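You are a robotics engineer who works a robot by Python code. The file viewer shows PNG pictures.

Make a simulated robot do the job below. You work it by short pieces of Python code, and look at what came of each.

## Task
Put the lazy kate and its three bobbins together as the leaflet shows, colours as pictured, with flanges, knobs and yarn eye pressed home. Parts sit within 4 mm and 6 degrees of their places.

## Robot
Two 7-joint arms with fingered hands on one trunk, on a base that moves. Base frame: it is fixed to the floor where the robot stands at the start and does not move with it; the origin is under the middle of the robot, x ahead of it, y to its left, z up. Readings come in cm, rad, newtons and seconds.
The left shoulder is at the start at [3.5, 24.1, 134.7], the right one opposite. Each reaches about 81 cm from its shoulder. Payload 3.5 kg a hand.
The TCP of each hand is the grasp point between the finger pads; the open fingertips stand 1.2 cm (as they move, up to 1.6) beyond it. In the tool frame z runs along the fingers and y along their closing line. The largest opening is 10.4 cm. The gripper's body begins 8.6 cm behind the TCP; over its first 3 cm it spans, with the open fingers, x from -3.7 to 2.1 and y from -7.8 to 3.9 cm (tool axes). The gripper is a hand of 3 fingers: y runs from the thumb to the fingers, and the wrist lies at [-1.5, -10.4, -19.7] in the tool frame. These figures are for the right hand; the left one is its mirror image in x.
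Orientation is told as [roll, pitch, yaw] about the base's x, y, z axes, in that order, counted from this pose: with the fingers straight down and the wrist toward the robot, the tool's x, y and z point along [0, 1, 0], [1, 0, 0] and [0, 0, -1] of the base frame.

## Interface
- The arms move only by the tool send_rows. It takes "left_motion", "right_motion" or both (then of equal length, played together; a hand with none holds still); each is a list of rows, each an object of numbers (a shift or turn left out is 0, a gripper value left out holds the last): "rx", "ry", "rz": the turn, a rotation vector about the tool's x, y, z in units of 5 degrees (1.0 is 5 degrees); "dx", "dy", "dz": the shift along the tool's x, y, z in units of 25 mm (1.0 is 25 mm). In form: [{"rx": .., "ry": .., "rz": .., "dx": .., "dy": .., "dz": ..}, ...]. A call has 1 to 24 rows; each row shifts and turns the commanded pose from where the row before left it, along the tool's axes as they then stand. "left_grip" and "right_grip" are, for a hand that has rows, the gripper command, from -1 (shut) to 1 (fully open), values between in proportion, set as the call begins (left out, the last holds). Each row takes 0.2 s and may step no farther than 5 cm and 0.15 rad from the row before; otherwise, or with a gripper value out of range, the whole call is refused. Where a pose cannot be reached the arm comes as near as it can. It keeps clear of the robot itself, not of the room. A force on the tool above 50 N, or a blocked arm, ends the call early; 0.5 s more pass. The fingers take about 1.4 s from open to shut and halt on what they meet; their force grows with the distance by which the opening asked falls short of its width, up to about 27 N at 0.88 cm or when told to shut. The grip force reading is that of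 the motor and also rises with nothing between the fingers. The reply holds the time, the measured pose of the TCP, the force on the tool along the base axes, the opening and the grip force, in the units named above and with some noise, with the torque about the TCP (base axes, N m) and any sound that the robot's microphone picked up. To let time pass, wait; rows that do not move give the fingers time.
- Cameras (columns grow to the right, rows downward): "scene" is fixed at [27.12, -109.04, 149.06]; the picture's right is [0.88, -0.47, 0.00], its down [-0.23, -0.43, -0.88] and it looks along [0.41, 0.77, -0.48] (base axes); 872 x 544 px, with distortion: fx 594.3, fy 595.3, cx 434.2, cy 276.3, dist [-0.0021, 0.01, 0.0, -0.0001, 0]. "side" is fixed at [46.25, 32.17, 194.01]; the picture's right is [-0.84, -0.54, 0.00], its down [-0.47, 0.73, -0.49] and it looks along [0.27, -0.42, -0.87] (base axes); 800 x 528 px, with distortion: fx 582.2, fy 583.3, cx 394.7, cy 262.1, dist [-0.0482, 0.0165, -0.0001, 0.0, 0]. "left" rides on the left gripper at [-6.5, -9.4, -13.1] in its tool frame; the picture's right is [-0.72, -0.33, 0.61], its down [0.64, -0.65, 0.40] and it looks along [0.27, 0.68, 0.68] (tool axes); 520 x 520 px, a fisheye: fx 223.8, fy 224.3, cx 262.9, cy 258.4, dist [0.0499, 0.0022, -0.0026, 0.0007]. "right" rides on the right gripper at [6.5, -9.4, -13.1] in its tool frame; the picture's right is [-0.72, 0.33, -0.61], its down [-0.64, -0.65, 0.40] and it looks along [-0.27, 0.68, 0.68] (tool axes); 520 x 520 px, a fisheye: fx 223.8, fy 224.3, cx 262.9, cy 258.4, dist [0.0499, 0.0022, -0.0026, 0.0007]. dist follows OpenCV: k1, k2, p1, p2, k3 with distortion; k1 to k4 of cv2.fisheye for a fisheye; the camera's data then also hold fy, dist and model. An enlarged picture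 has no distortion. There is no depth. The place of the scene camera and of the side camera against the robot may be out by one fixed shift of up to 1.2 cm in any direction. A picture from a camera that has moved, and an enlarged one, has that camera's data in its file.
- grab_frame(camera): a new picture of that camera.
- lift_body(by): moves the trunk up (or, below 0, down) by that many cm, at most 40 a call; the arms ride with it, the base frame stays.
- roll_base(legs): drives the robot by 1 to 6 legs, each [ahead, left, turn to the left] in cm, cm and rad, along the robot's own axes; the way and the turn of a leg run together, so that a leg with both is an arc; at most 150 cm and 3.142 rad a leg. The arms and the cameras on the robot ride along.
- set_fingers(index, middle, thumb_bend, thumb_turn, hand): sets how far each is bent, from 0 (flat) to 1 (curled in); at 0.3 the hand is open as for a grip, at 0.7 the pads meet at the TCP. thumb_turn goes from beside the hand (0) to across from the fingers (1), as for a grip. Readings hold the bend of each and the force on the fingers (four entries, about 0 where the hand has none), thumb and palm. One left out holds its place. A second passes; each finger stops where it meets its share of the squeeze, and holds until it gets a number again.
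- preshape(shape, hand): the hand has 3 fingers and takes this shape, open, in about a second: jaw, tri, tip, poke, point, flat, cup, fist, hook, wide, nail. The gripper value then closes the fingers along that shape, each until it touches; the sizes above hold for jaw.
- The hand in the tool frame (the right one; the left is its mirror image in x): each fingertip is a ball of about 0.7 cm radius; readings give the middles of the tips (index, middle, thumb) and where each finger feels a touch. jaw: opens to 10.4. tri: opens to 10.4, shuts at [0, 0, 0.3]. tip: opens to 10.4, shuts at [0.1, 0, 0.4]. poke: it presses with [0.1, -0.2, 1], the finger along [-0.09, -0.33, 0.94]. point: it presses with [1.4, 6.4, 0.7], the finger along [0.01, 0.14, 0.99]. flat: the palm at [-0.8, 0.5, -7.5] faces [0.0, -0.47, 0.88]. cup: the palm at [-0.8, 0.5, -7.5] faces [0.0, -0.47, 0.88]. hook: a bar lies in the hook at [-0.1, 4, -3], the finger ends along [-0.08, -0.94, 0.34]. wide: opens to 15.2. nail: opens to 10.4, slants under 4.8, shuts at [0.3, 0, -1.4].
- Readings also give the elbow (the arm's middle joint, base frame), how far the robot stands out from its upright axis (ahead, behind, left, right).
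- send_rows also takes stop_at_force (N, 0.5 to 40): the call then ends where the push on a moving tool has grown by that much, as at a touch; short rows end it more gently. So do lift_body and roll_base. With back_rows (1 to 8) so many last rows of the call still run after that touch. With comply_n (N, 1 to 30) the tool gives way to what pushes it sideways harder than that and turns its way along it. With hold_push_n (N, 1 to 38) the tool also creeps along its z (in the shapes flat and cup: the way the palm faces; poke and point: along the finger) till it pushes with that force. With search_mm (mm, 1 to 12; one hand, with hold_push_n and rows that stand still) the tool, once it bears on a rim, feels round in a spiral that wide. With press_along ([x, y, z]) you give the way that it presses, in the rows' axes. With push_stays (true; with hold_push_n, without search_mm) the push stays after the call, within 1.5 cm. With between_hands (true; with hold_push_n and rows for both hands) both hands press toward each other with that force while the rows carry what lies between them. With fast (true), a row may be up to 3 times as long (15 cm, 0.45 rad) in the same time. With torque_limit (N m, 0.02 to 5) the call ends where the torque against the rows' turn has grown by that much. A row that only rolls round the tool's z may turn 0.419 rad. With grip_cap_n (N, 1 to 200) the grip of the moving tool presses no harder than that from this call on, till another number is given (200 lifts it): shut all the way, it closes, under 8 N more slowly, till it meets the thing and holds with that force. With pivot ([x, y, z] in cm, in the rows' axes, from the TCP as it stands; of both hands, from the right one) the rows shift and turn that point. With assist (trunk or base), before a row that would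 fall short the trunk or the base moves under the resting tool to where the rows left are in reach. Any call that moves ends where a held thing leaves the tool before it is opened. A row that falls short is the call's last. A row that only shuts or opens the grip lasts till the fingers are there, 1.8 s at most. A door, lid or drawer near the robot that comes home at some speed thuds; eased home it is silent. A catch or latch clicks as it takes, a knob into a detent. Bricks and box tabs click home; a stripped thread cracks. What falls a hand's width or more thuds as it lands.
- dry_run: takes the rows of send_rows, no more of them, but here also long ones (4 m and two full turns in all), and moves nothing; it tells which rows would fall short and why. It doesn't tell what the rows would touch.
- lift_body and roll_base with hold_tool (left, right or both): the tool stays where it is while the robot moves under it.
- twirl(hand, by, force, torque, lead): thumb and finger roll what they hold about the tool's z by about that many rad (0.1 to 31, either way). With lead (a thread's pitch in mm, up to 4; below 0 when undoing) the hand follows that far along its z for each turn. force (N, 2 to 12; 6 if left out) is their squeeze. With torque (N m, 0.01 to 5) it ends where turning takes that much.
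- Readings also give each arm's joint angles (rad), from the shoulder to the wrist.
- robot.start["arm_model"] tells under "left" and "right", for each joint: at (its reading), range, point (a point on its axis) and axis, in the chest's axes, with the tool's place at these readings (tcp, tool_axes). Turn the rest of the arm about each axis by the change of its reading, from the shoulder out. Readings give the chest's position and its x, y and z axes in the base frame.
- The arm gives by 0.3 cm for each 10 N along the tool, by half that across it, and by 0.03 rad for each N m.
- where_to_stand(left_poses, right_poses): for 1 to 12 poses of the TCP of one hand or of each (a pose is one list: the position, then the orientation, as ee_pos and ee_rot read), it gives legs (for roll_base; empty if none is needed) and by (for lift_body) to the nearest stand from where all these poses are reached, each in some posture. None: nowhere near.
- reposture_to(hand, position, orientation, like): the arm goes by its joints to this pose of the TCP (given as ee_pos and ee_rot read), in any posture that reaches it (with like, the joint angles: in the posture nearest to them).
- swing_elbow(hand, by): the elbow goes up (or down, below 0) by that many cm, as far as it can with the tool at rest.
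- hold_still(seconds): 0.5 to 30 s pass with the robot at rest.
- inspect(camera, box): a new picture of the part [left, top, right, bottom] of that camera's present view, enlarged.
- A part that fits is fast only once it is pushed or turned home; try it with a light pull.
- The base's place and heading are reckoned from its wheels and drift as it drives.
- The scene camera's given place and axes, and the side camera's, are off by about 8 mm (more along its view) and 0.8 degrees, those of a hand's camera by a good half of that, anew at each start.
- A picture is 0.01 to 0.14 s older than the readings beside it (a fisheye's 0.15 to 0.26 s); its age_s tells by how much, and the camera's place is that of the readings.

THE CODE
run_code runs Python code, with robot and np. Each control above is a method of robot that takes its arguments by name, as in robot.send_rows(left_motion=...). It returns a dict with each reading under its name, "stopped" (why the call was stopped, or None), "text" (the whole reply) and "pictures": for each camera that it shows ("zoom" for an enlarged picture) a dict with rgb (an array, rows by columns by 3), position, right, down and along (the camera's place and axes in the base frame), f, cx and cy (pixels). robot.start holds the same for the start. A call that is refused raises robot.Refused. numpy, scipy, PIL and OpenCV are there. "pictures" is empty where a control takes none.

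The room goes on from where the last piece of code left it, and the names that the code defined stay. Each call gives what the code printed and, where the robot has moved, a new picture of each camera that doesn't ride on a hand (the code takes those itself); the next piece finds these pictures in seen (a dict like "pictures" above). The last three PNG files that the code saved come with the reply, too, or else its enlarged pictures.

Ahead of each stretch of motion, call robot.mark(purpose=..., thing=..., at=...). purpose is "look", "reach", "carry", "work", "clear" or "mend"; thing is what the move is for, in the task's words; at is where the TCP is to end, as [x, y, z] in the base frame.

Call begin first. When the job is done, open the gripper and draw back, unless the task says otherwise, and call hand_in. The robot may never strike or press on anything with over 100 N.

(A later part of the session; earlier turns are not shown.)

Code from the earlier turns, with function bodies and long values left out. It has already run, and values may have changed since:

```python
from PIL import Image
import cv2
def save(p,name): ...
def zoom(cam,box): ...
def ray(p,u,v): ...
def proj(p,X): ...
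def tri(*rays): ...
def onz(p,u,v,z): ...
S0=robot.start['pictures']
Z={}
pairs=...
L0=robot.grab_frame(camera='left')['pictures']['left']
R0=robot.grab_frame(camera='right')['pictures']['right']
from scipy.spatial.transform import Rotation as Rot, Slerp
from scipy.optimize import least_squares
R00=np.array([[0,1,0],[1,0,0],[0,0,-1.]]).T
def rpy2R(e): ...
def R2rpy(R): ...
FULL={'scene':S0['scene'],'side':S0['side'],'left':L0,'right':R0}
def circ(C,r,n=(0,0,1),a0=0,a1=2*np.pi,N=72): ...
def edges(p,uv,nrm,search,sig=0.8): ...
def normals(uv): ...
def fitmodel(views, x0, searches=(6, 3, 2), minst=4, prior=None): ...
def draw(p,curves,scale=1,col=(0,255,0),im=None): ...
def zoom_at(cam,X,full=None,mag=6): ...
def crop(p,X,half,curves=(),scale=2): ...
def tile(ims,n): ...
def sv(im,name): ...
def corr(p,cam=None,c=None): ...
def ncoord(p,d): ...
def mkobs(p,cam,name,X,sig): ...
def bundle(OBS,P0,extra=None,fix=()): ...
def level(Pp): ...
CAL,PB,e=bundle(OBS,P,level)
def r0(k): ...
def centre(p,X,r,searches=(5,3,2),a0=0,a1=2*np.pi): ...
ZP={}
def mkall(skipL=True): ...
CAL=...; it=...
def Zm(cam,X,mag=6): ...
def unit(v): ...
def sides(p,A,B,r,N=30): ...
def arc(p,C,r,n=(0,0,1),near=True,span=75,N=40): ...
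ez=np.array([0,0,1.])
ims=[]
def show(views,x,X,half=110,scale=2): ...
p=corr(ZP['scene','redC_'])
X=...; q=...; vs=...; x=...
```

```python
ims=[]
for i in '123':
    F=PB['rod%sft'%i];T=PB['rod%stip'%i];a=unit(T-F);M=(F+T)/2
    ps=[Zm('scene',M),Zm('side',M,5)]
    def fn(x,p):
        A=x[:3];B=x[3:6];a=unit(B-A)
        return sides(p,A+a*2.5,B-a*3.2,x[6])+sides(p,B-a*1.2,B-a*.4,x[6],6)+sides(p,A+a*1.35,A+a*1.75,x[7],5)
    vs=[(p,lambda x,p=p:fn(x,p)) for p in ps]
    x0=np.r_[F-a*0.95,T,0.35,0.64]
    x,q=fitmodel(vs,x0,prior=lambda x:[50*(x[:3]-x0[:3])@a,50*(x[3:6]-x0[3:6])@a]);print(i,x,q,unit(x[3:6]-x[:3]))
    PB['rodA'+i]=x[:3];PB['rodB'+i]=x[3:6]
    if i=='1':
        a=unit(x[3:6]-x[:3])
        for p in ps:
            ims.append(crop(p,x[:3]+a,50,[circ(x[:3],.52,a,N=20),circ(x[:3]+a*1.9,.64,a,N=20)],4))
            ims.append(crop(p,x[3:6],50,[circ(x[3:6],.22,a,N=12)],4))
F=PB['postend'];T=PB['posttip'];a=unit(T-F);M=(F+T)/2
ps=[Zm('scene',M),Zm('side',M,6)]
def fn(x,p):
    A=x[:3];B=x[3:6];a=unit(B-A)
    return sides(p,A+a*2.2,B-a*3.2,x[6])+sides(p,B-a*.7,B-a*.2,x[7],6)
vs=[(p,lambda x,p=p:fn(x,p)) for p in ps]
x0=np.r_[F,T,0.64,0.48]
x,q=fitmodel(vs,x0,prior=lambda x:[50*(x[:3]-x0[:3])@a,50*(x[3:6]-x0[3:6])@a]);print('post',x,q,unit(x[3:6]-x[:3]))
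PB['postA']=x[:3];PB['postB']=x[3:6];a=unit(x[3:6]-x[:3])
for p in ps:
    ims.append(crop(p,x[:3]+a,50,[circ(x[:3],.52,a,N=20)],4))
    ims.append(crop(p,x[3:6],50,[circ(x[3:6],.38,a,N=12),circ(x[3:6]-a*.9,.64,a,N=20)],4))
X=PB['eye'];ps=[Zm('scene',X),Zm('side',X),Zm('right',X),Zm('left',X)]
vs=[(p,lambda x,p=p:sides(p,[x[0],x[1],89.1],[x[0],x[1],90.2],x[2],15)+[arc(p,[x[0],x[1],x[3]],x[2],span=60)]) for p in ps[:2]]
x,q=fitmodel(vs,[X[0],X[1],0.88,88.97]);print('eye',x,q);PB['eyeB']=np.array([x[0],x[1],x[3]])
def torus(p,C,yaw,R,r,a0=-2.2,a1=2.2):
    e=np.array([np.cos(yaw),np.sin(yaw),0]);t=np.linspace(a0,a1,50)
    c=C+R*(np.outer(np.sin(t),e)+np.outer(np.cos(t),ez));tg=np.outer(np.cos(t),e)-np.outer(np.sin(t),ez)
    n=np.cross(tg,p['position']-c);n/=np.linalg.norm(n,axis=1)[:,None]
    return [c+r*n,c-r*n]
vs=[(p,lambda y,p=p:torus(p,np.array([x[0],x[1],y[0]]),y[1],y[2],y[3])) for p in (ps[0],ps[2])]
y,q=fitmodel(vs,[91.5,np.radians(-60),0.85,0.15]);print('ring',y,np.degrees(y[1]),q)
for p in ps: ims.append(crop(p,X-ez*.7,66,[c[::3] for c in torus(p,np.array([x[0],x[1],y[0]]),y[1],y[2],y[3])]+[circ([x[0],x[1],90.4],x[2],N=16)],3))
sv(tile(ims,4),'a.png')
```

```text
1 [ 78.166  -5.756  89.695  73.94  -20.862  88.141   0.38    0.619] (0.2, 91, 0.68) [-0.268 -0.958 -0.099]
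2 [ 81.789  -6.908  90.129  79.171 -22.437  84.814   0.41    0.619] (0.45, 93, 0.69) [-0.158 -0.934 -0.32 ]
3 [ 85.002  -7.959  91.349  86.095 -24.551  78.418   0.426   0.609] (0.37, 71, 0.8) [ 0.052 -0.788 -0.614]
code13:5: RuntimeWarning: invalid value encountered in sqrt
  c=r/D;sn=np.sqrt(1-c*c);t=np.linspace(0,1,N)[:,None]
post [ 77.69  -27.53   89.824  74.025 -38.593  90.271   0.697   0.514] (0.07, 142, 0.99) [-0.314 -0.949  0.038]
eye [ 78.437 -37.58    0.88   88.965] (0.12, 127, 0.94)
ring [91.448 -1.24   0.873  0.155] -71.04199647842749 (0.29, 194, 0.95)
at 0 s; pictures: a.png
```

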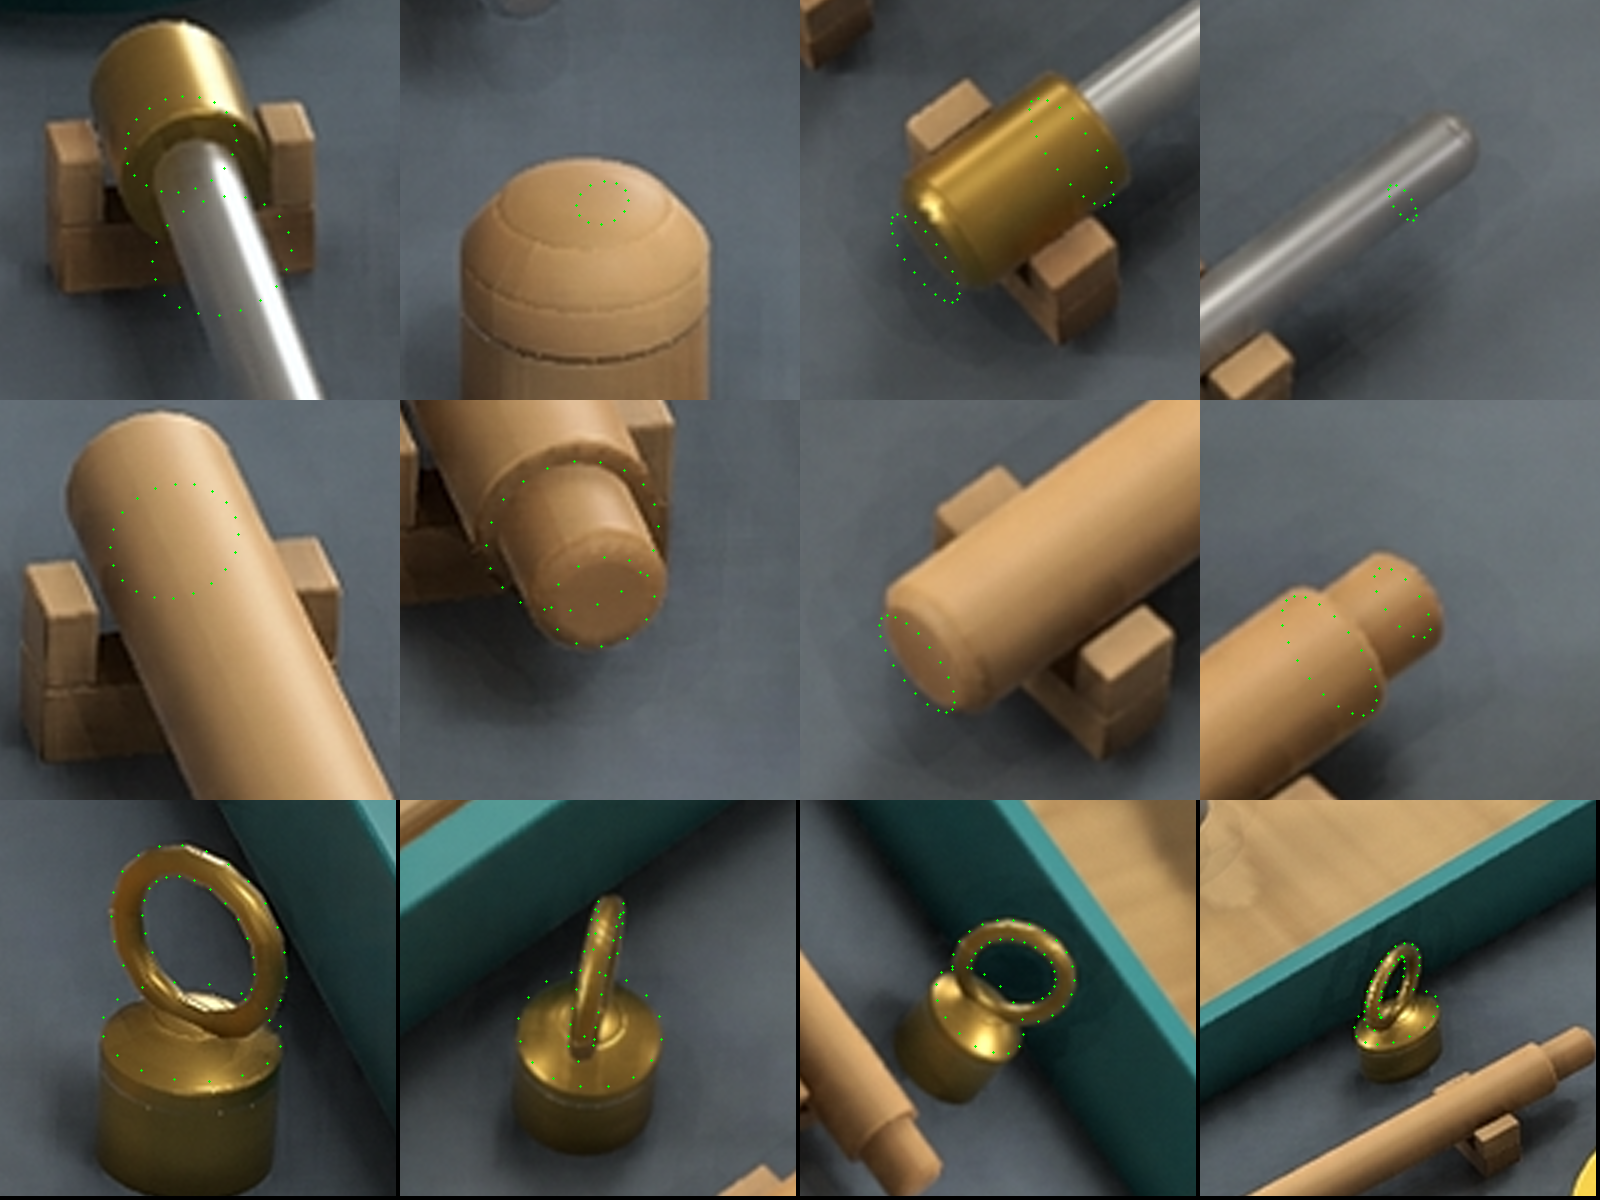

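```python
ims=[]
for i in '123':
    F=PB['rod%sft'%i].copy();T=PB['rod%stip'%i].copy();F[2]=90.45;T[2]=90.35;a=unit(T-F);M=(F+T)/2
    ps=[Zm('scene',M),Zm('side',M,5),Zm('left',M,6),Zm('right',M,6)]
    def fn(x,p):
        A=x[:3];B=x[3:6];a=unit(B-A)
        out=sides(p,A+a*1.35,A+a*1.75,x[7],8)
        if p['cam']=='side': out+=sides(p,A+a*2.5,B-a*3.2,x[6])+sides(p,B-a*1.2,B-a*.4,x[6],6)+[circ(A,x[8],a,N=24)]
        if p['cam']=='scene': out+=[circ(B,x[9],a,N=24),arc(p,A+a*.15,x[7],a,span=60)]
        return out
    vs=[(p,lambda x,p=p:fn(x,p)) for p in ps[:2]]
    x0=np.r_[F-a*0.95,T,0.39,0.67,0.5,0.22]
    x,q=fitmodel(vs,x0,searches=(3,2,1.5),minst=2,prior=lambda x:[30*(x[2]-90.45),30*(x[5]-90.35),30*(x[6]-.39)]);print(i,x,q,unit(x[3:6]-x[:3]),np.linalg.norm(x[3:6]-x[:3]))
    PB['rodA'+i]=x[:3];PB['rodB'+i]=x[3:6]
    if i in'13':
        a=unit(x[3:6]-x[:3])
        for p in ps[:3]:
            ims.append(crop(p,x[:3]+a,45,[circ(x[:3],x[8],a,N=20),circ(x[:3]+a*1.9,x[7],a,N=20)]+sides(p,x[:3]+a*2,x[3:6],x[6]),4))
            ims.append(crop(p,x[3:6],45,[circ(x[3:6],x[9],a,N=12)]+sides(p,x[:3]+a*2,x[3:6],x[6]),4))
F=PB['postend'].copy();T=PB['posttip'].copy();F[2]=T[2]=90.45;a=unit(T-F);M=(F+T)/2
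ps=[Zm('scene',M),Zm('side',M,6),Zm('left',M),Zm('right',M)]
def fn(x,p):
    A=x[:3];B=x[3:6];a=unit(B-A)
    out=sides(p,A+a*2.2,B-a*3.2,x[6])+sides(p,B-a*.7,B-a*.2,x[7],6)
    if p['cam']=='scene': out+=[arc(p,A+a*.1,x[6],a,span=60),arc(p,B-a*.1,x[7],a,near=False,span=60)]
    return out
vs=[(p,lambda x,p=p:fn(x,p)) for p in ps]
x0=np.r_[F,T,0.69,0.5]
x,q=fitmodel(vs,x0);print('post',x,q,unit(x[3:6]-x[:3]),np.linalg.norm(x[3:6]-x[:3]))
PB['postA']=x[:3];PB['postB']=x[3:6];a=unit(x[3:6]-x[:3])
for p in ps[:2]:
    ims.append(crop(p,x[:3]+a,45,[circ(x[:3],.55,a,N=20)],4))
    ims.append(crop(p,x[3:6],45,[circ(x[3:6],.38,a,N=12),circ(x[3:6]-a*.9,.64,a,N=20)],4))
sv(tile(ims,4),'a.png')
X=PB['eye'];ps=[Zm('scene',X),Zm('side',X),Zm('right',X),Zm('left',X)];x=PB['eyeB']
vs=[(p,lambda y,p=p:torus(p,np.array([x[0],x[1],y[0]]),y[1],y[2],y[3],-1.7,1.7)) for p in (ps[0],ps[2],ps[3])]
y,q=fitmodel(vs,[91.45,np.radians(-69),0.85,0.15],searches=(2,1.5,1.5));print('ring',y,np.degrees(y[1]),q)
```

```text
1 [ 77.972  -5.7    90.374  73.588 -20.155  89.929   0.341   0.685   0.5     0.234] (0.12, 115, 0.96) [-0.29  -0.957 -0.029] 15.112147820839303
2 [ 81.702  -6.851  90.409  77.052 -22.012  90.349   0.351   0.653   0.524   0.246] (0.2, 106, 0.97) [-0.293 -0.956 -0.004] 15.857931198799957
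3 [ 85.545  -8.088  90.343  80.776 -23.228  90.348   0.329   0.691   0.524   0.249] (0.18, 119, 0.97) [-0.3   -0.954  0.   ] 15.873296611455075
post [ 77.499 -27.393  90.353  73.976 -38.638  90.346   0.691   0.513] (0.14, 337, 0.93) [-0.299 -0.954 -0.001] 11.784141646789447
ring [91.443 -1.231  0.873  0.158] -70.53793336705652 (0.23, 272, 1.0)
at 0 s; pictures: a.png
```

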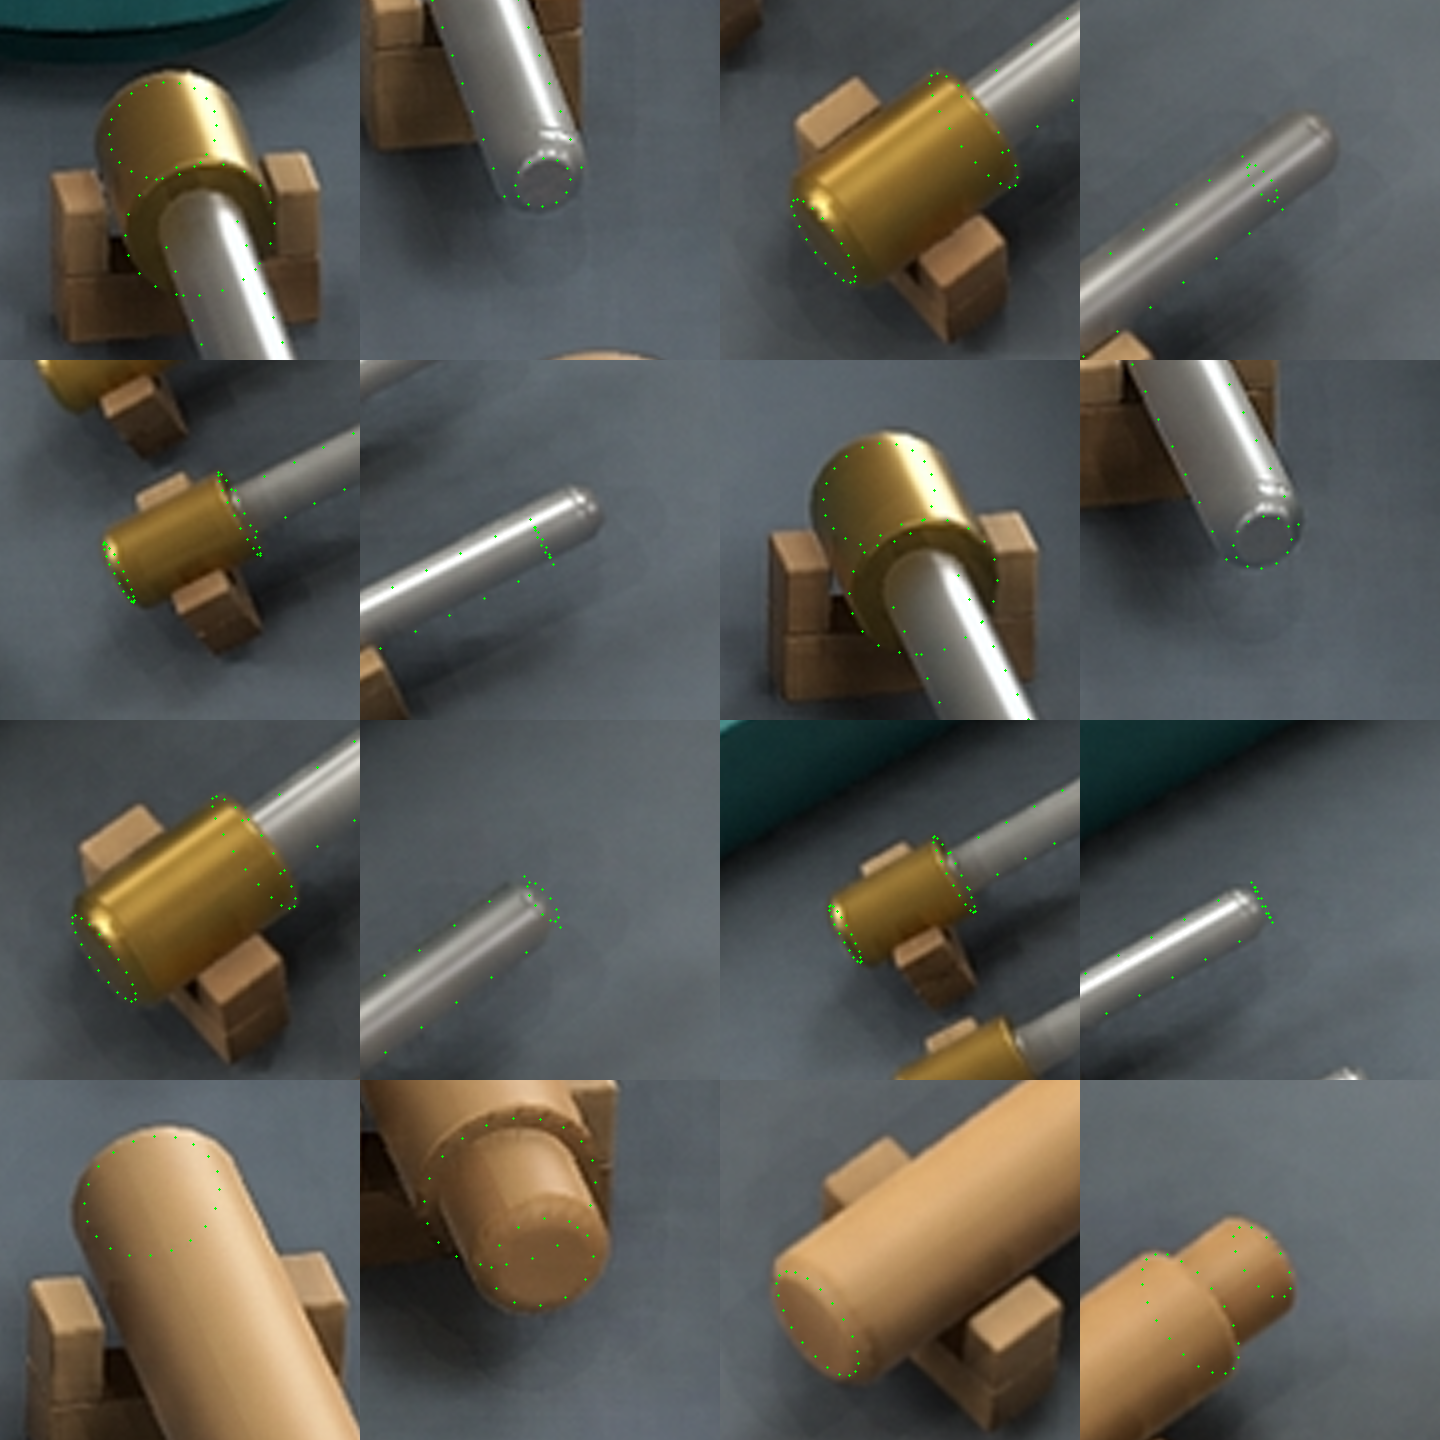

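```python
aa=np.array([-0.299,-0.954,0]);aa/=np.linalg.norm(aa)
for i,A in zip('123',[(77.97,-5.70),(81.75,-6.89),(85.53,-8.08)]):
    PB['rodA'+i]=np.array([A[0],A[1],90.35]);PB['rodB'+i]=PB['rodA'+i]+aa*15.8
AM=robot.start['arm_model']
def fk(h,q):
    m=AM[h];R=np.eye(3);t=np.zeros(3);pts=[];axs=[]
    for i in range(7):
        a=unit(m['axis'][i]);p=np.array(m['point'][i])
        pts.append(R@p+t);axs.append(R@a)
        Ri=Rot.from_rotvec(a*(q[i]-m['at'][i])).as_matrix()
        t=R@(p-Ri@p)+t;R=R@Ri
    return R@np.array(m['tcp'])+t,R@np.array(m['tool_axes']).T,np.array(pts),np.array(axs)
def ik(h,X,R,q0,chest,iters=80):
    cp,cR=chest;Xc=cR.T@(np.array(X)-cp);Rc=cR.T@R
    rg=np.array(AM[h]['range']);q=np.array(q0,float);mid=rg.mean(1);half=(rg[:,1]-rg[:,0])/2
    for it in range(iters):
        x,Rr,pts,axs=fk(h,q)
        e=np.r_[(Xc-x)/30,Rot.from_matrix(Rc@Rr.T).as_rotvec()]
        J=np.vstack([np.cross(axs,x-pts).T/30,axs.T])
        Jp=J.T@np.linalg.inv(J@J.T+1e-4*np.eye(6))
        g=-((q-mid)/half)**5*0.3*(it<iters-10)
        dq=Jp@e+(np.eye(7)-Jp@J)@g
        dq*=min(1,0.3/np.abs(dq).max())
        q=np.clip(q+dq,rg[:,0],rg[:,1])
    x,Rr,pts,axs=fk(h,q)
    err=np.linalg.norm(Xc-x)+30*np.linalg.norm(Rot.from_matrix(Rc@Rr.T).as_rotvec())
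    return q,err,float(np.minimum(q-rg[:,0],rg[:,1]-q).min()),cp+cR@pts[3]
PSI=np.arctan2(-0.299,0.954)
Rz=lambda a:Rot.from_euler('z',a).as_matrix()
Rx=lambda a:Rot.from_euler('x',a).as_matrix()
Ry=lambda a:Rot.from_euler('y',a).as_matrix()
PT={k:Rz(-PSI)@v for k,v in PB.items()}
for k in PT: print(k,PT[k])
rad=np.radians
def ori(yaw=0,roll=0,pitch=0): return Rz(rad(yaw))@Ry(rad(pitch))@Rx(rad(roll))@R00
print(ori(0,-90))
cR0=np.array(robot.start['chest axes']).T
def at(k,z,dv=0): return np.array([PT[k][0],PT[k][1]+dv,z])
def test(u0,v0,dz):
    ch=(np.array([u0+1.5,v0,134.8+dz]),cR0)
    Ls=[('rod1',at('rodA1',90.6,-8),ori()),('rod3',at('rodA3',90.6,-8),ori()),('insC',at('holeC',99),ori(0,-90)),('insC30',at('holeC',99),ori(30,-90)),('insA30',at('holeA',99),ori(30,-90)),
        ('w1',at('w1',90.2),ori()),('wC',at('holeC',108),ori(-20)),('tealU',at('tealU',90.5),ori()),('post',at('postA',90.6,-8),ori(0)),('post45',at('postA',90.6,-8),ori(0,35)),('insP',at('holeP',98),ori(-30,-90)),('insP55',at('holeP',99),ori(-20,-55))]
    Rs=[('yelL',at('yelL',90.5),ori()),('yelU',at('yelU',90.5),ori()),('k3',at('k3',90.5),ori()),('eye',at('eyeB',90.5),ori(20)),('coreA',at('holeA',116),ori(20)),('coreC',at('holeC',116),ori()),('eyeP',at('holeP',103),ori(0))]
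    for h,L in(('left',Ls),('right',Rs)):
        q0=np.array([0.5,0.5,-0.5,1.6,0.5,-0.3,0.5])
        for n,X,R in L:
            q,e,m,el=ik(h,X,R,q0,ch)
            print(h[0],n.ljust(7),q.round(2),'err %.2f margin %.2f'%(e,m),(el-[u0,v0,0]).round(0))
test(22,3,-5)
```

```text
holeA [60.021 16.628 91.822]
holeB [60.021  6.731 91.822]
holeC [60.02  -3.169 91.823]
holeP [66.258 11.677 91.824]
redC [ 70.691 -35.072  98.272]
redL [70.213 33.521 91.443]
redU [ 61.29  -28.435  90.481]
tealC [ 70.694 -20.217  98.272]
tealL [76.417 24.13  91.443]
tealU [78.231 34.187 90.483]
w1 [60.816 40.154 90.155]
w2 [60.81  32.735 90.152]
w3 [60.806 25.312 90.152]
yelC [ 70.689 -27.643  98.269]
yelL [ 76.304 -14.854  91.439]
yelU [ 64.326 -40.575  90.486]
rod1tip [76.123  2.166 90.29 ]
rod2tip [80.113  2.154 90.326]
rod3tip [83.997  2.137 90.345]
rod1ft [76.094 16.919 90.56 ]
rod2ft [79.978 16.91  90.579]
rod3ft [83.96  16.89  90.557]
posttip [ 82.123 -14.688  90.406]
postend [82.117 -3.033 90.367]
k1 [75.776 -2.314 88.959]
k2 [ 64.43  -15.846  88.964]
k3 [ 56.587 -20.848  88.979]
eye [ 86.095 -12.537  91.562]
corner1 [67.9   -8.076 91.792]
corner2 [67.888 21.54  91.756]
corner3 [55.634 21.761 91.669]
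rodA1 [76.106 17.88  90.35 ]
rodB1 [76.106  2.08  90.35 ]
rodA2 [80.069 17.875 90.35 ]
rodB2 [80.069  2.075 90.35 ]
rodA3 [84.032 17.869 90.35 ]
rodB3 [84.032  2.069 90.35 ]
postA [82.144 -2.961 90.353]
postB [ 82.146 -14.746  90.346]
eyeB [ 86.086 -12.401  88.965]
[[ 0.  1.  0.]
 [ 0.  0. -1.]
 [-1.  0. -0.]]
l rod1    [ 0.79  0.25 -1.    1.45  0.23 -1.3   0.94] err 0.00 margin 0.65 [ 25.  29. 109.]
l rod3    [ 1.01  0.11 -1.08  0.95  0.39 -1.05  0.85] err 0.00 margin 0.51 [ 29.  25. 114.]
l insC    [ 0.3   0.49 -1.06  1.75  1.12  0.14  0.92] err 0.00 margin 0.76 [ 12.  36. 103.]
l insC30  [-0.35 -0.14 -0.51  1.82  0.62  0.06  0.65] err 0.00 margin 0.26 [ -5.  19. 101.]
l insA30  [-0.38  0.52 -0.36  2.02  0.97  0.19  0.9 ] err 0.00 margin 0.50 [ -5.  38. 104.]
l w1      [-0.08  1.19 -0.35  2.05  0.54 -0.85  0.81] err 0.00 margin 0.46 [  5.  52. 117.]
l wC      [ 1.66  0.16 -1.68  2.02  0.92 -1.44  1.59] err 0.00 margin 0.49 [ 34.  26. 131.]
l tealU   [ 0.68  0.71 -0.73  1.44  0.6  -1.01  0.52] err 0.00 margin 1.00 [ 20.  42. 112.]
l post    [ 1.07 -0.34 -0.88  0.4  -0.   -1.01  0.99] err 18.09 margin 0.07 [ 28.  12. 117.]
l post45  [ 1.12 -0.4  -0.68  0.05 -0.57 -1.4   0.92] err 44.45 margin 0.00 [ 28.  11. 119.]
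l insP    [ 0.46  0.24 -0.19  1.    1.9  -1.43 -0.18] err 0.00 margin 0.58 [ 18.  31. 104.]
l insP55  [ 0.47  0.68 -0.63  1.71  1.55 -0.82  0.29] err 0.00 margin 0.80 [ 16.  42. 108.]
r yelL    [ 0.67  0.47 -0.8   1.57  0.33 -1.22  0.75] err 0.00 margin 0.78 [ 21. -36. 108.]
r yelU    [ 0.07  1.25 -0.43  1.81  0.8  -0.7   0.58] err 0.00 margin 0.70 [  6. -52. 119.]
r k3      [-0.01  0.84 -0.54  2.32  0.17 -1.3   0.91] err 0.00 margin 0.19 [  5. -46. 108.]
r eye     [ 1.04  0.3  -1.02  0.87  0.84 -0.83  0.15] err 0.00 margin 0.70 [ 29. -31. 115.]
r coreA   [ 1.92 -0.07 -1.63  1.75  1.21 -1.39  1.55] err 0.00 margin 0.33 [ 32. -19. 139.]
r coreC   [ 2.03  0.47 -1.73  2.27  1.24 -1.5   1.83] err 0.00 margin 0.24 [ 29. -35. 141.]
r eyeP    [ 1.45 -0.01 -1.63  1.63  0.76 -1.58  1.66] err 0.00 margin 0.39 [ 33. -21. 125.]
at 0 s; pictures: none, as the robot has not moved
```

```python
test(24,-1,-6)
for pit in(0,-10,-20):
    q,e,m,el=ik('left',at('postA',90.6,-8.3),ori(0,0,pit),[0.5,0.5,-0.5,1.6,0.5,-0.3,0.5],(np.array([25.5,-1,128.8]),cR0));print(pit,q,e,m)
# counter edge, tray rim
c=corr(S0['scene'],'scene');s=corr(S0['side'],'side')
for uv in[(334,500),(335,543),(323,195)]: print('edge',Rz(-PSI)@onz(c,*uv,88.6))
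for a,b in[((598,447),(533,114)),((455,193),(190,353)),((338,483),(646,202))]:
    X,e=tri(ray(c,*a),ray(s,*b));print('rim',Rz(-PSI)@X,e)
p=zoom('right',[0,150,300,450]);save(p,'a.png')
```

```text
l rod1    [ 0.7   0.36 -0.91  1.63  0.23 -1.36  0.89] err 0.00 margin 0.65 [ 23.  33. 107.]
l rod3    [ 0.91  0.25 -0.97  1.21  0.36 -1.15  0.81] err 0.00 margin 0.65 [ 27.  29. 111.]
l insC    [ 0.26  0.64 -1.05  1.88  1.13  0.18  0.95] err 0.00 margin 0.63 [ 10.  40. 104.]
l insC30  [-0.43 -0.04 -0.47  1.97  0.53  0.03  0.8 ] err 0.00 margin 0.36 [ -8.  22. 101.]
l insA30  [-0.45  0.75 -0.37  2.07  1.12  0.34  0.89] err 0.00 margin 0.44 [ -5.  44. 107.]
l w1      [-0.36  1.4  -0.18  2.05  0.58 -0.66  0.92] err 0.00 margin 0.46 [  4.  54. 122.]
l wC      [ 1.73  0.28 -1.7   2.2   0.95 -1.45  1.65] err 0.00 margin 0.31 [ 33.  30. 132.]
l tealU   [ 0.63  0.84 -0.7   1.52  0.7  -0.98  0.49] err 0.00 margin 1.00 [ 17.  45. 112.]
l post    [ 1.16 -0.39 -1.35  0.44  0.47 -0.97  1.08] err 0.00 margin 0.01 [ 28.  10. 118.]
l post45  [ 1.1  -0.4  -0.86  0.12 -0.41 -1.37  0.87] err 34.89 margin 0.00 [ 28.  10. 117.]
l insP    [ 0.39  0.33 -0.15  1.12  1.95 -1.47 -0.13] err 0.00 margin 0.54 [ 16.  34. 103.]
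l insP55  [ 0.36  0.77 -0.5   1.79  1.62 -0.87  0.24] err 0.00 margin 0.72 [ 13.  44. 108.]
r yelL    [ 0.67  0.42 -0.86  1.66  0.27 -1.33  0.84] err 0.00 margin 0.68 [ 22. -34. 107.]
r yelU    [-0.02  1.25 -0.36  1.99  0.66 -0.81  0.75] err 0.00 margin 0.52 [  5. -52. 118.]
r k3      [-0.05  0.67 -0.55  2.4   0.04 -1.46  0.83] err 0.00 margin 0.11 [  4. -42. 104.]
r eye     [ 1.    0.29 -1.03  1.04  0.72 -0.91  0.32] err 0.00 margin 0.69 [ 29. -30. 113.]
r coreA   [ 1.96 -0.21 -1.62  1.63  1.26 -1.4   1.57] err 0.00 margin 0.19 [ 31. -15. 139.]
r coreC   [ 2.11  0.31 -1.73  2.23  1.33 -1.5   1.94] err 0.00 margin 0.29 [ 30. -31. 142.]
r eyeP    [ 1.52 -0.15 -1.68  1.54  0.84 -1.57  1.74] err 0.00 margin 0.25 [ 33. -17. 126.]
0 [ 1.17  -0.401 -1.35   0.387  0.475 -0.955  1.065] 1.9031151583887203 0.0
-10 [ 1.064 -0.285 -1.367  0.718  0.163 -1.043  1.29 ] 2.970105073586232e-14 0.11617216785258166
-20 [ 0.956 -0.246 -1.34   0.836 -0.154 -1.063  1.421] 4.035940286390367e-14 0.1556399558213848
edge [ 54.058 -43.938  88.6  ]
edge [ 53.98 -50.11  88.6 ]
edge [54.344 60.395 88.6  ]
rim [ 88.742 -43.832  91.17 ] [0.0, 0.0]
rim [88.974 49.275 90.804] [0.19, 0.19]
rim [ 55.041 -43.9    91.488] [0.25, 0.25]
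at 0 s; pictures: a.png
```

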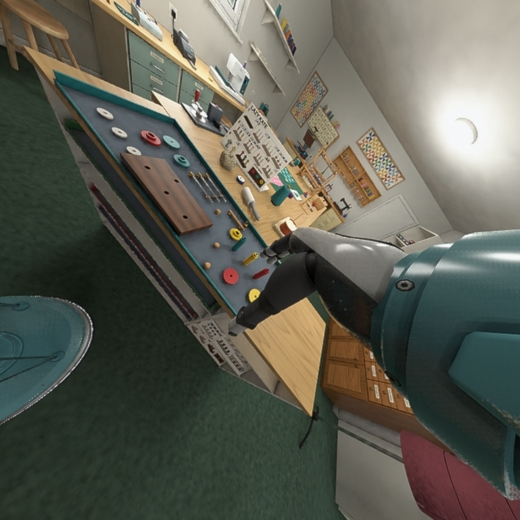

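```python
tgt=Rz(PSI)@np.array([24,-1,0.]);th=PSI
A=np.array([[np.sin(th)/th,-(1-np.cos(th))/th],[(1-np.cos(th))/th,np.sin(th)/th]])
leg=np.linalg.solve(A,tgt[:2]);print(leg)
endL=tgt+Rz(PSI)@np.array([45.6,2,124.5])
robot.mark(purpose='reach',thing='spindle rod',at=[float(v) for v in endL])
r=robot.roll_base(legs=[[float(leg[0]),float(leg[1]),float(th)]]);print(r['text'])
r=robot.lift_body(by=-6);print(r['text'])
LAST=r
```

```text
[23.663 -4.637]
t: 2.1
left_ee_pos: [66.37, -19.99, 130.5]
left_ee_rot: [-0.001, 0.002, -0.304]
left_wrist_force: [-0.3, -0.5, -0.2]
left_ft_torque: [0.02, 0.02, 0.01]
left_gripper_width: 10.38
left_gripper_force: 0.0
left_shape: jaw
left_bend: [0.3, 0.3, 0.3, 0.97]
left_finger forces: [0.0, 0.1, 0.0, 0.1, 0.0, 0.0]
left_fingertips: [[-0.63, 5.79, 0.36], [1.09, 5.87, 0.39], [-0.03, -5.88, 0.16]]
left_joint angles: [1.609, 0.204, -1.037, 1.796, 0.972, -2.011, 1.279]
left_elbow: [62.55, 8.1, 135.91]
right_ee_pos: [43.41, -61.04, 116.28]
right_ee_rot: [0.0, 0.001, -0.308]
right_wrist_force: [0.7, -0.6, -0.4]
right_ft_torque: [0.04, -0.02, -0.01]
right_gripper_width: 10.33
right_gripper_force: 0.0
right_shape: jaw
right_bend: [0.3, 0.3, 0.3, 0.97]
right_finger forces: [0.0, 0.0, 0.1, 0.1, 0.0, 0.0]
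right_fingertips: [[0.66, 5.85, 0.32], [-1.12, 5.92, 0.45], [-0.08, -5.95, 0.18]]
right_joint angles: [0.056, 2.398, -0.607, 2.236, 1.361, -0.113, 0.864]
right_elbow: [13.77, -53.48, 156.09]
trunk travel left (down, up): [-44.2, 31.2]
robot x, y, heading: [22.43, -8.37, -0.302]
stands out: [53.2, 24.0, 33.9, 53.1]
chest position: [23.79, -8.82, 134.9]
chest axes: [[0.9529, -0.3004, -0.0428], [0.3007, 0.9537, 0.0003], [0.0408, -0.0132, 0.9991]]
t: 3.4
left_ee_pos: [66.36, -20.04, 124.64]
left_ee_rot: [0.0, -0.001, -0.305]
left_wrist_force: [0.5, 0.5, -0.1]
left_ft_torque: [-0.01, -0.04, 0.03]
left_gripper_width: 10.38
left_gripper_force: 0.0
left_shape: jaw
left_bend: [0.3, 0.3, 0.3, 0.97]
left_finger forces: [0.0, 0.0, 0.0, 0.1, 0.0, 0.1]
left_fingertips: [[-0.63, 5.79, 0.36], [1.09, 5.87, 0.39], [-0.03, -5.88, 0.16]]
left_joint angles: [1.658, 0.215, -1.056, 1.834, 1.011, -2.014, 1.325]
left_elbow: [63.67, 8.1, 130.8]
right_ee_pos: [43.03, -60.84, 110.42]
right_ee_rot: [0.0, -0.001, -0.308]
right_wrist_force: [0.7, -0.5, -0.3]
right_ft_torque: [0.02, -0.03, -0.05]
right_gripper_width: 10.33
right_gripper_force: 0.2
right_shape: jaw
right_bend: [0.3, 0.3, 0.3, 0.97]
right_finger forces: [0.0, 0.0, 0.0, 0.0, 0.0, 0.0]
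right_fingertips: [[0.66, 5.85, 0.32], [-1.12, 5.92, 0.45], [-0.08, -5.95, 0.18]]
right_joint angles: [0.349, 2.213, -0.681, 2.265, 1.429, -0.365, 0.672]
right_elbow: [9.22, -55.93, 145.39]
trunk travel left (down, up): [-38.2, 37.2]
robot x, y, heading: [22.47, -8.38, -0.302]
stands out: [53.0, 24.0, 34.3, 56.3]
chest position: [24.65, -9.11, 128.97]
chest axes: [[0.9513, -0.3002, -0.0701], [0.3009, 0.9537, 0.0001], [0.0669, -0.0212, 0.9975]]
at 3 s; pictures: scene, side
```

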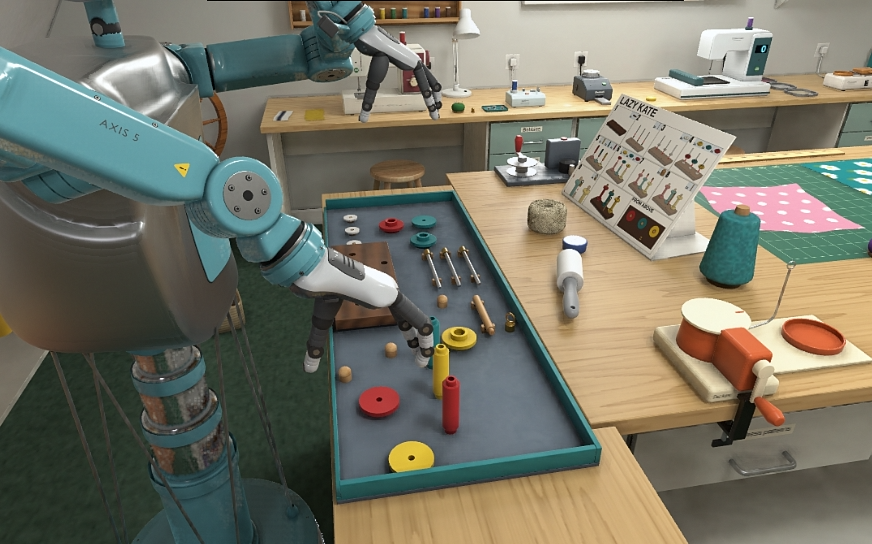

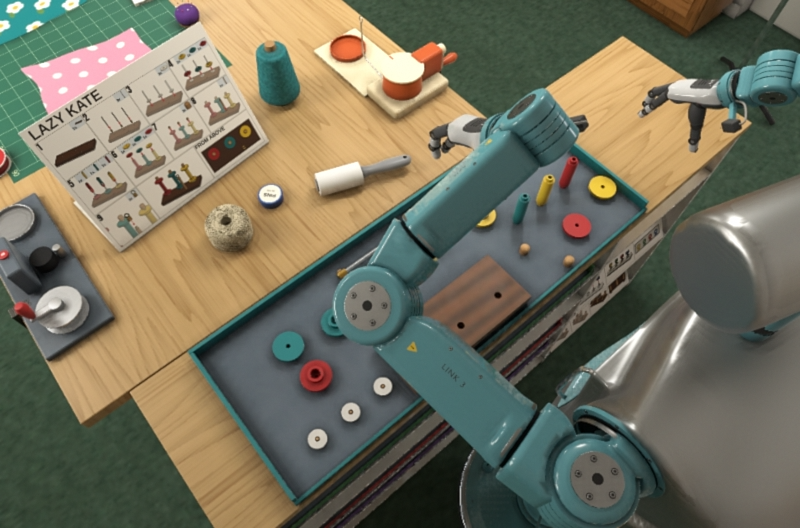

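```python
def tool(r,h): return np.array(r[h+'_ee_pos'],float),rpy2R(r[h+'_ee_rot'])
def camR(p):
    R=np.array([p['right'],p['down'],p['along']]).T;U,_,Vt=np.linalg.svd(R);return U@Vt
L1=robot.grab_frame(camera='left')['pictures']['left'];R1=robot.grab_frame(camera='right')['pictures']['right']
for r,h,p in((robot.start,'left',L0),(LAST,'left',L1),(robot.start,'right',R0),(LAST,'right',R1)):
    X,R=tool(r,h);print(h,R.T@(p['position']-X),(R.T@camR(p)).T.round(4).tolist())
print(seen['scene']['position'],seen['side']['position'])
im=np.hstack([draw(corr(p,h),[np.array(list(PB.values()))],2) for p,h in((L1,'left'),(R1,'right'))]);sv(im,'a.png')
```

```text
left [ -6.223  -9.334 -13.174] [[-0.7197, -0.3247, 0.6137], [0.6399, -0.6533, 0.4048], [0.2695, 0.684, 0.6779]]
left [ -6.32  -9.54 -13.1 ] [[-0.7198, -0.3259, 0.6129], [0.6406, -0.6519, 0.4057], [0.2673, 0.6847, 0.6781]]
right [  6.649  -9.336 -13.101] [[-0.7184, 0.3258, -0.6146], [-0.6414, -0.6523, 0.404], [-0.2693, 0.6844, 0.6776]]
right [  6.46   -9.367 -13.129] [[-0.7185, 0.3272, -0.6137], [-0.6421, -0.6512, 0.4046], [-0.2673, 0.6848, 0.678]]
[  27.12 -109.04  149.06] [ 46.25  32.16 194.01]
at 3 s; pictures: none, as the robot has not moved
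```

View /workdir/runs/start0/a.png

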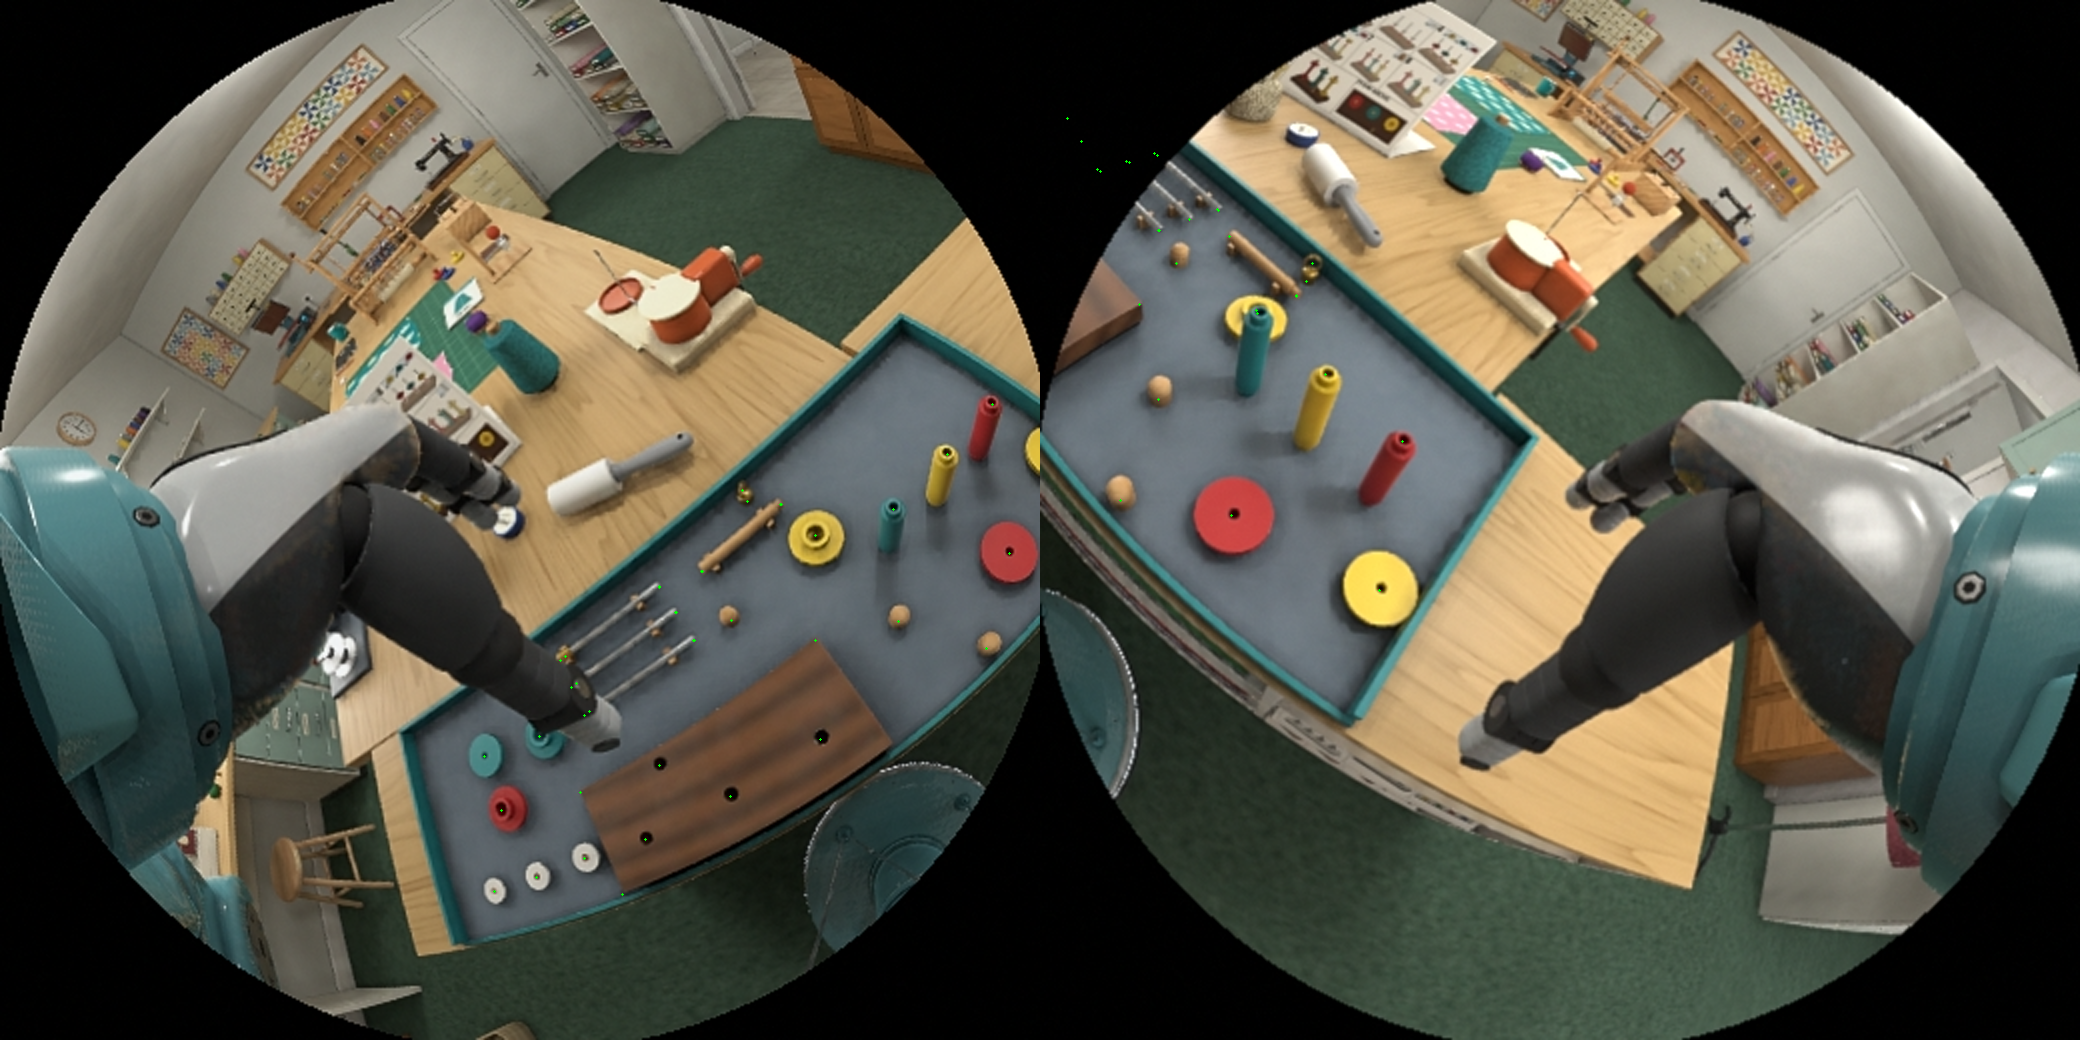

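```python
FEAT={k:0.716 for k in('holeA','holeB','holeC','holeP')}
FEAT.update({k:0.441 for k in('w1','w2','w3','redU','yelU','tealU','redC','yelC','tealC')})
def setpose(p,pos,R):
    q=dict(p);q['position']=np.array(pos);q['right'],q['down'],q['along']=R.T;return q
def visible(f,X,maxang=72):
    c=ncoord(f,np.array(X)-f['position'])
    if f['cam'] in('left','right'):
        u,v=proj(f,X)[0]
        return c[2]>np.cos(rad(maxang)) and 12<u<508 and 12<v<508
    return True
def locate(h,names=None,verbose=True,search=8):
    full=robot.grab_frame(camera=h)['pictures'][h];f=corr(full,h)
    pos,R=f['position'],camR(f)
    zs={k:zoom_at(h,PB[k],f) for k in (names or FEAT) if visible(f,PB[k])}
    for it in range(3):
        ob=[]
        for k,p in zs.items():
            q=setpose(p,pos,R)
            r0_=FEAT[k];pxcm=np.linalg.norm(np.diff(proj(q,[PB[k],PB[k]+R[:,0]]),axis=0))
            s=min(search,0.45*pxcm) if it==0 else 3
            try: X,r_,ql=centre(q,PB[k],r0_,searches=(max(s,3),3,2))
            except Exception as ex: continue
            if abs(r_-r0_)<0.025 and ql[2]>0.9 and ql[1]>60: ob.append((k,ncoord(q,X-pos)))
        if len(ob)<2: print('locate: too few',[o[0] for o in ob]);return None
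        D=np.array([o[1] for o in ob]);Xs=np.array([PB[o[0]] for o in ob]);p0,R0_=f['position'],camR(f)
        def res(x):
            Rr=R0_@Rot.from_rotvec(x[:3]).as_matrix()
            return np.r_[np.cross(Xs-p0-x[3:],D@Rr.T).ravel()/0.01,x[:3]/0.004,x[3:]/0.3]
        s=least_squares(res,np.zeros(6),loss='soft_l1',f_scale=2)
        pos=p0+s.x[3:];R=R0_@Rot.from_rotvec(s.x[:3]).as_matrix()
    e=np.linalg.norm(s.fun[:-6].reshape(-1,3),axis=1)*0.01
    if verbose: print(h,'located',[o[0] for o in ob],e.round(3),'shift',s.x[3:],'rot',s.x[:3].round(4))
    return dict(h=h,raw=f['raw'],pos=pos,R=R,ob=ob,full=setpose(f,pos,R))
LOC=[]
for h in('left','right'):
    l=locate(h);l['tool']=tool(LAST,h);LOC.append(l)
ims=[]
for l in LOC:
    h=l['h'];X,R=l['tool']
    for t in LAST[h+'_fingertips']:
        W=X+R@np.array(t)
        for cam in(h,'scene','side'):
            p=Zm(cam,W)
            if cam==h: p=setpose(p,l['pos'],l['R'])
            Wm=W if cam!=h else W
            hp=np.linalg.norm(np.diff(proj(p,[W,W+p['right']]),axis=0))*2.2
            ims.append(cv2.resize(crop(p,W,hp,[circ(W,0.7,p['position']-W,N=24)],2),(280,280)))
sv(tile(ims,6),'b.png');Image.open('b.png').size
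```

```text
left located ['holeA', 'holeB', 'holeC', 'holeP', 'w1', 'w2', 'w3', 'redU', 'tealU', 'redC', 'yelC', 'tealC'] [0.003 0.003 0.014 0.002 0.003 0.001 0.006 0.005 0.003 0.016 0.002 0.009] shift [-0.023  0.265  0.01 ] rot [0.002 0.001 0.001]
locate: too few ['redU']
Traceback (most recent call last):
  File "code20", line 37, in <module>
    l=locate(h);l['tool']=tool(LAST,h);LOC.append(l)
                ~^^^^^^^^
TypeError: 'NoneType' object does not support item assignment
at 3 s; pictures: 198_zoom.png, 199_zoom.png, 200_zoom.png
```

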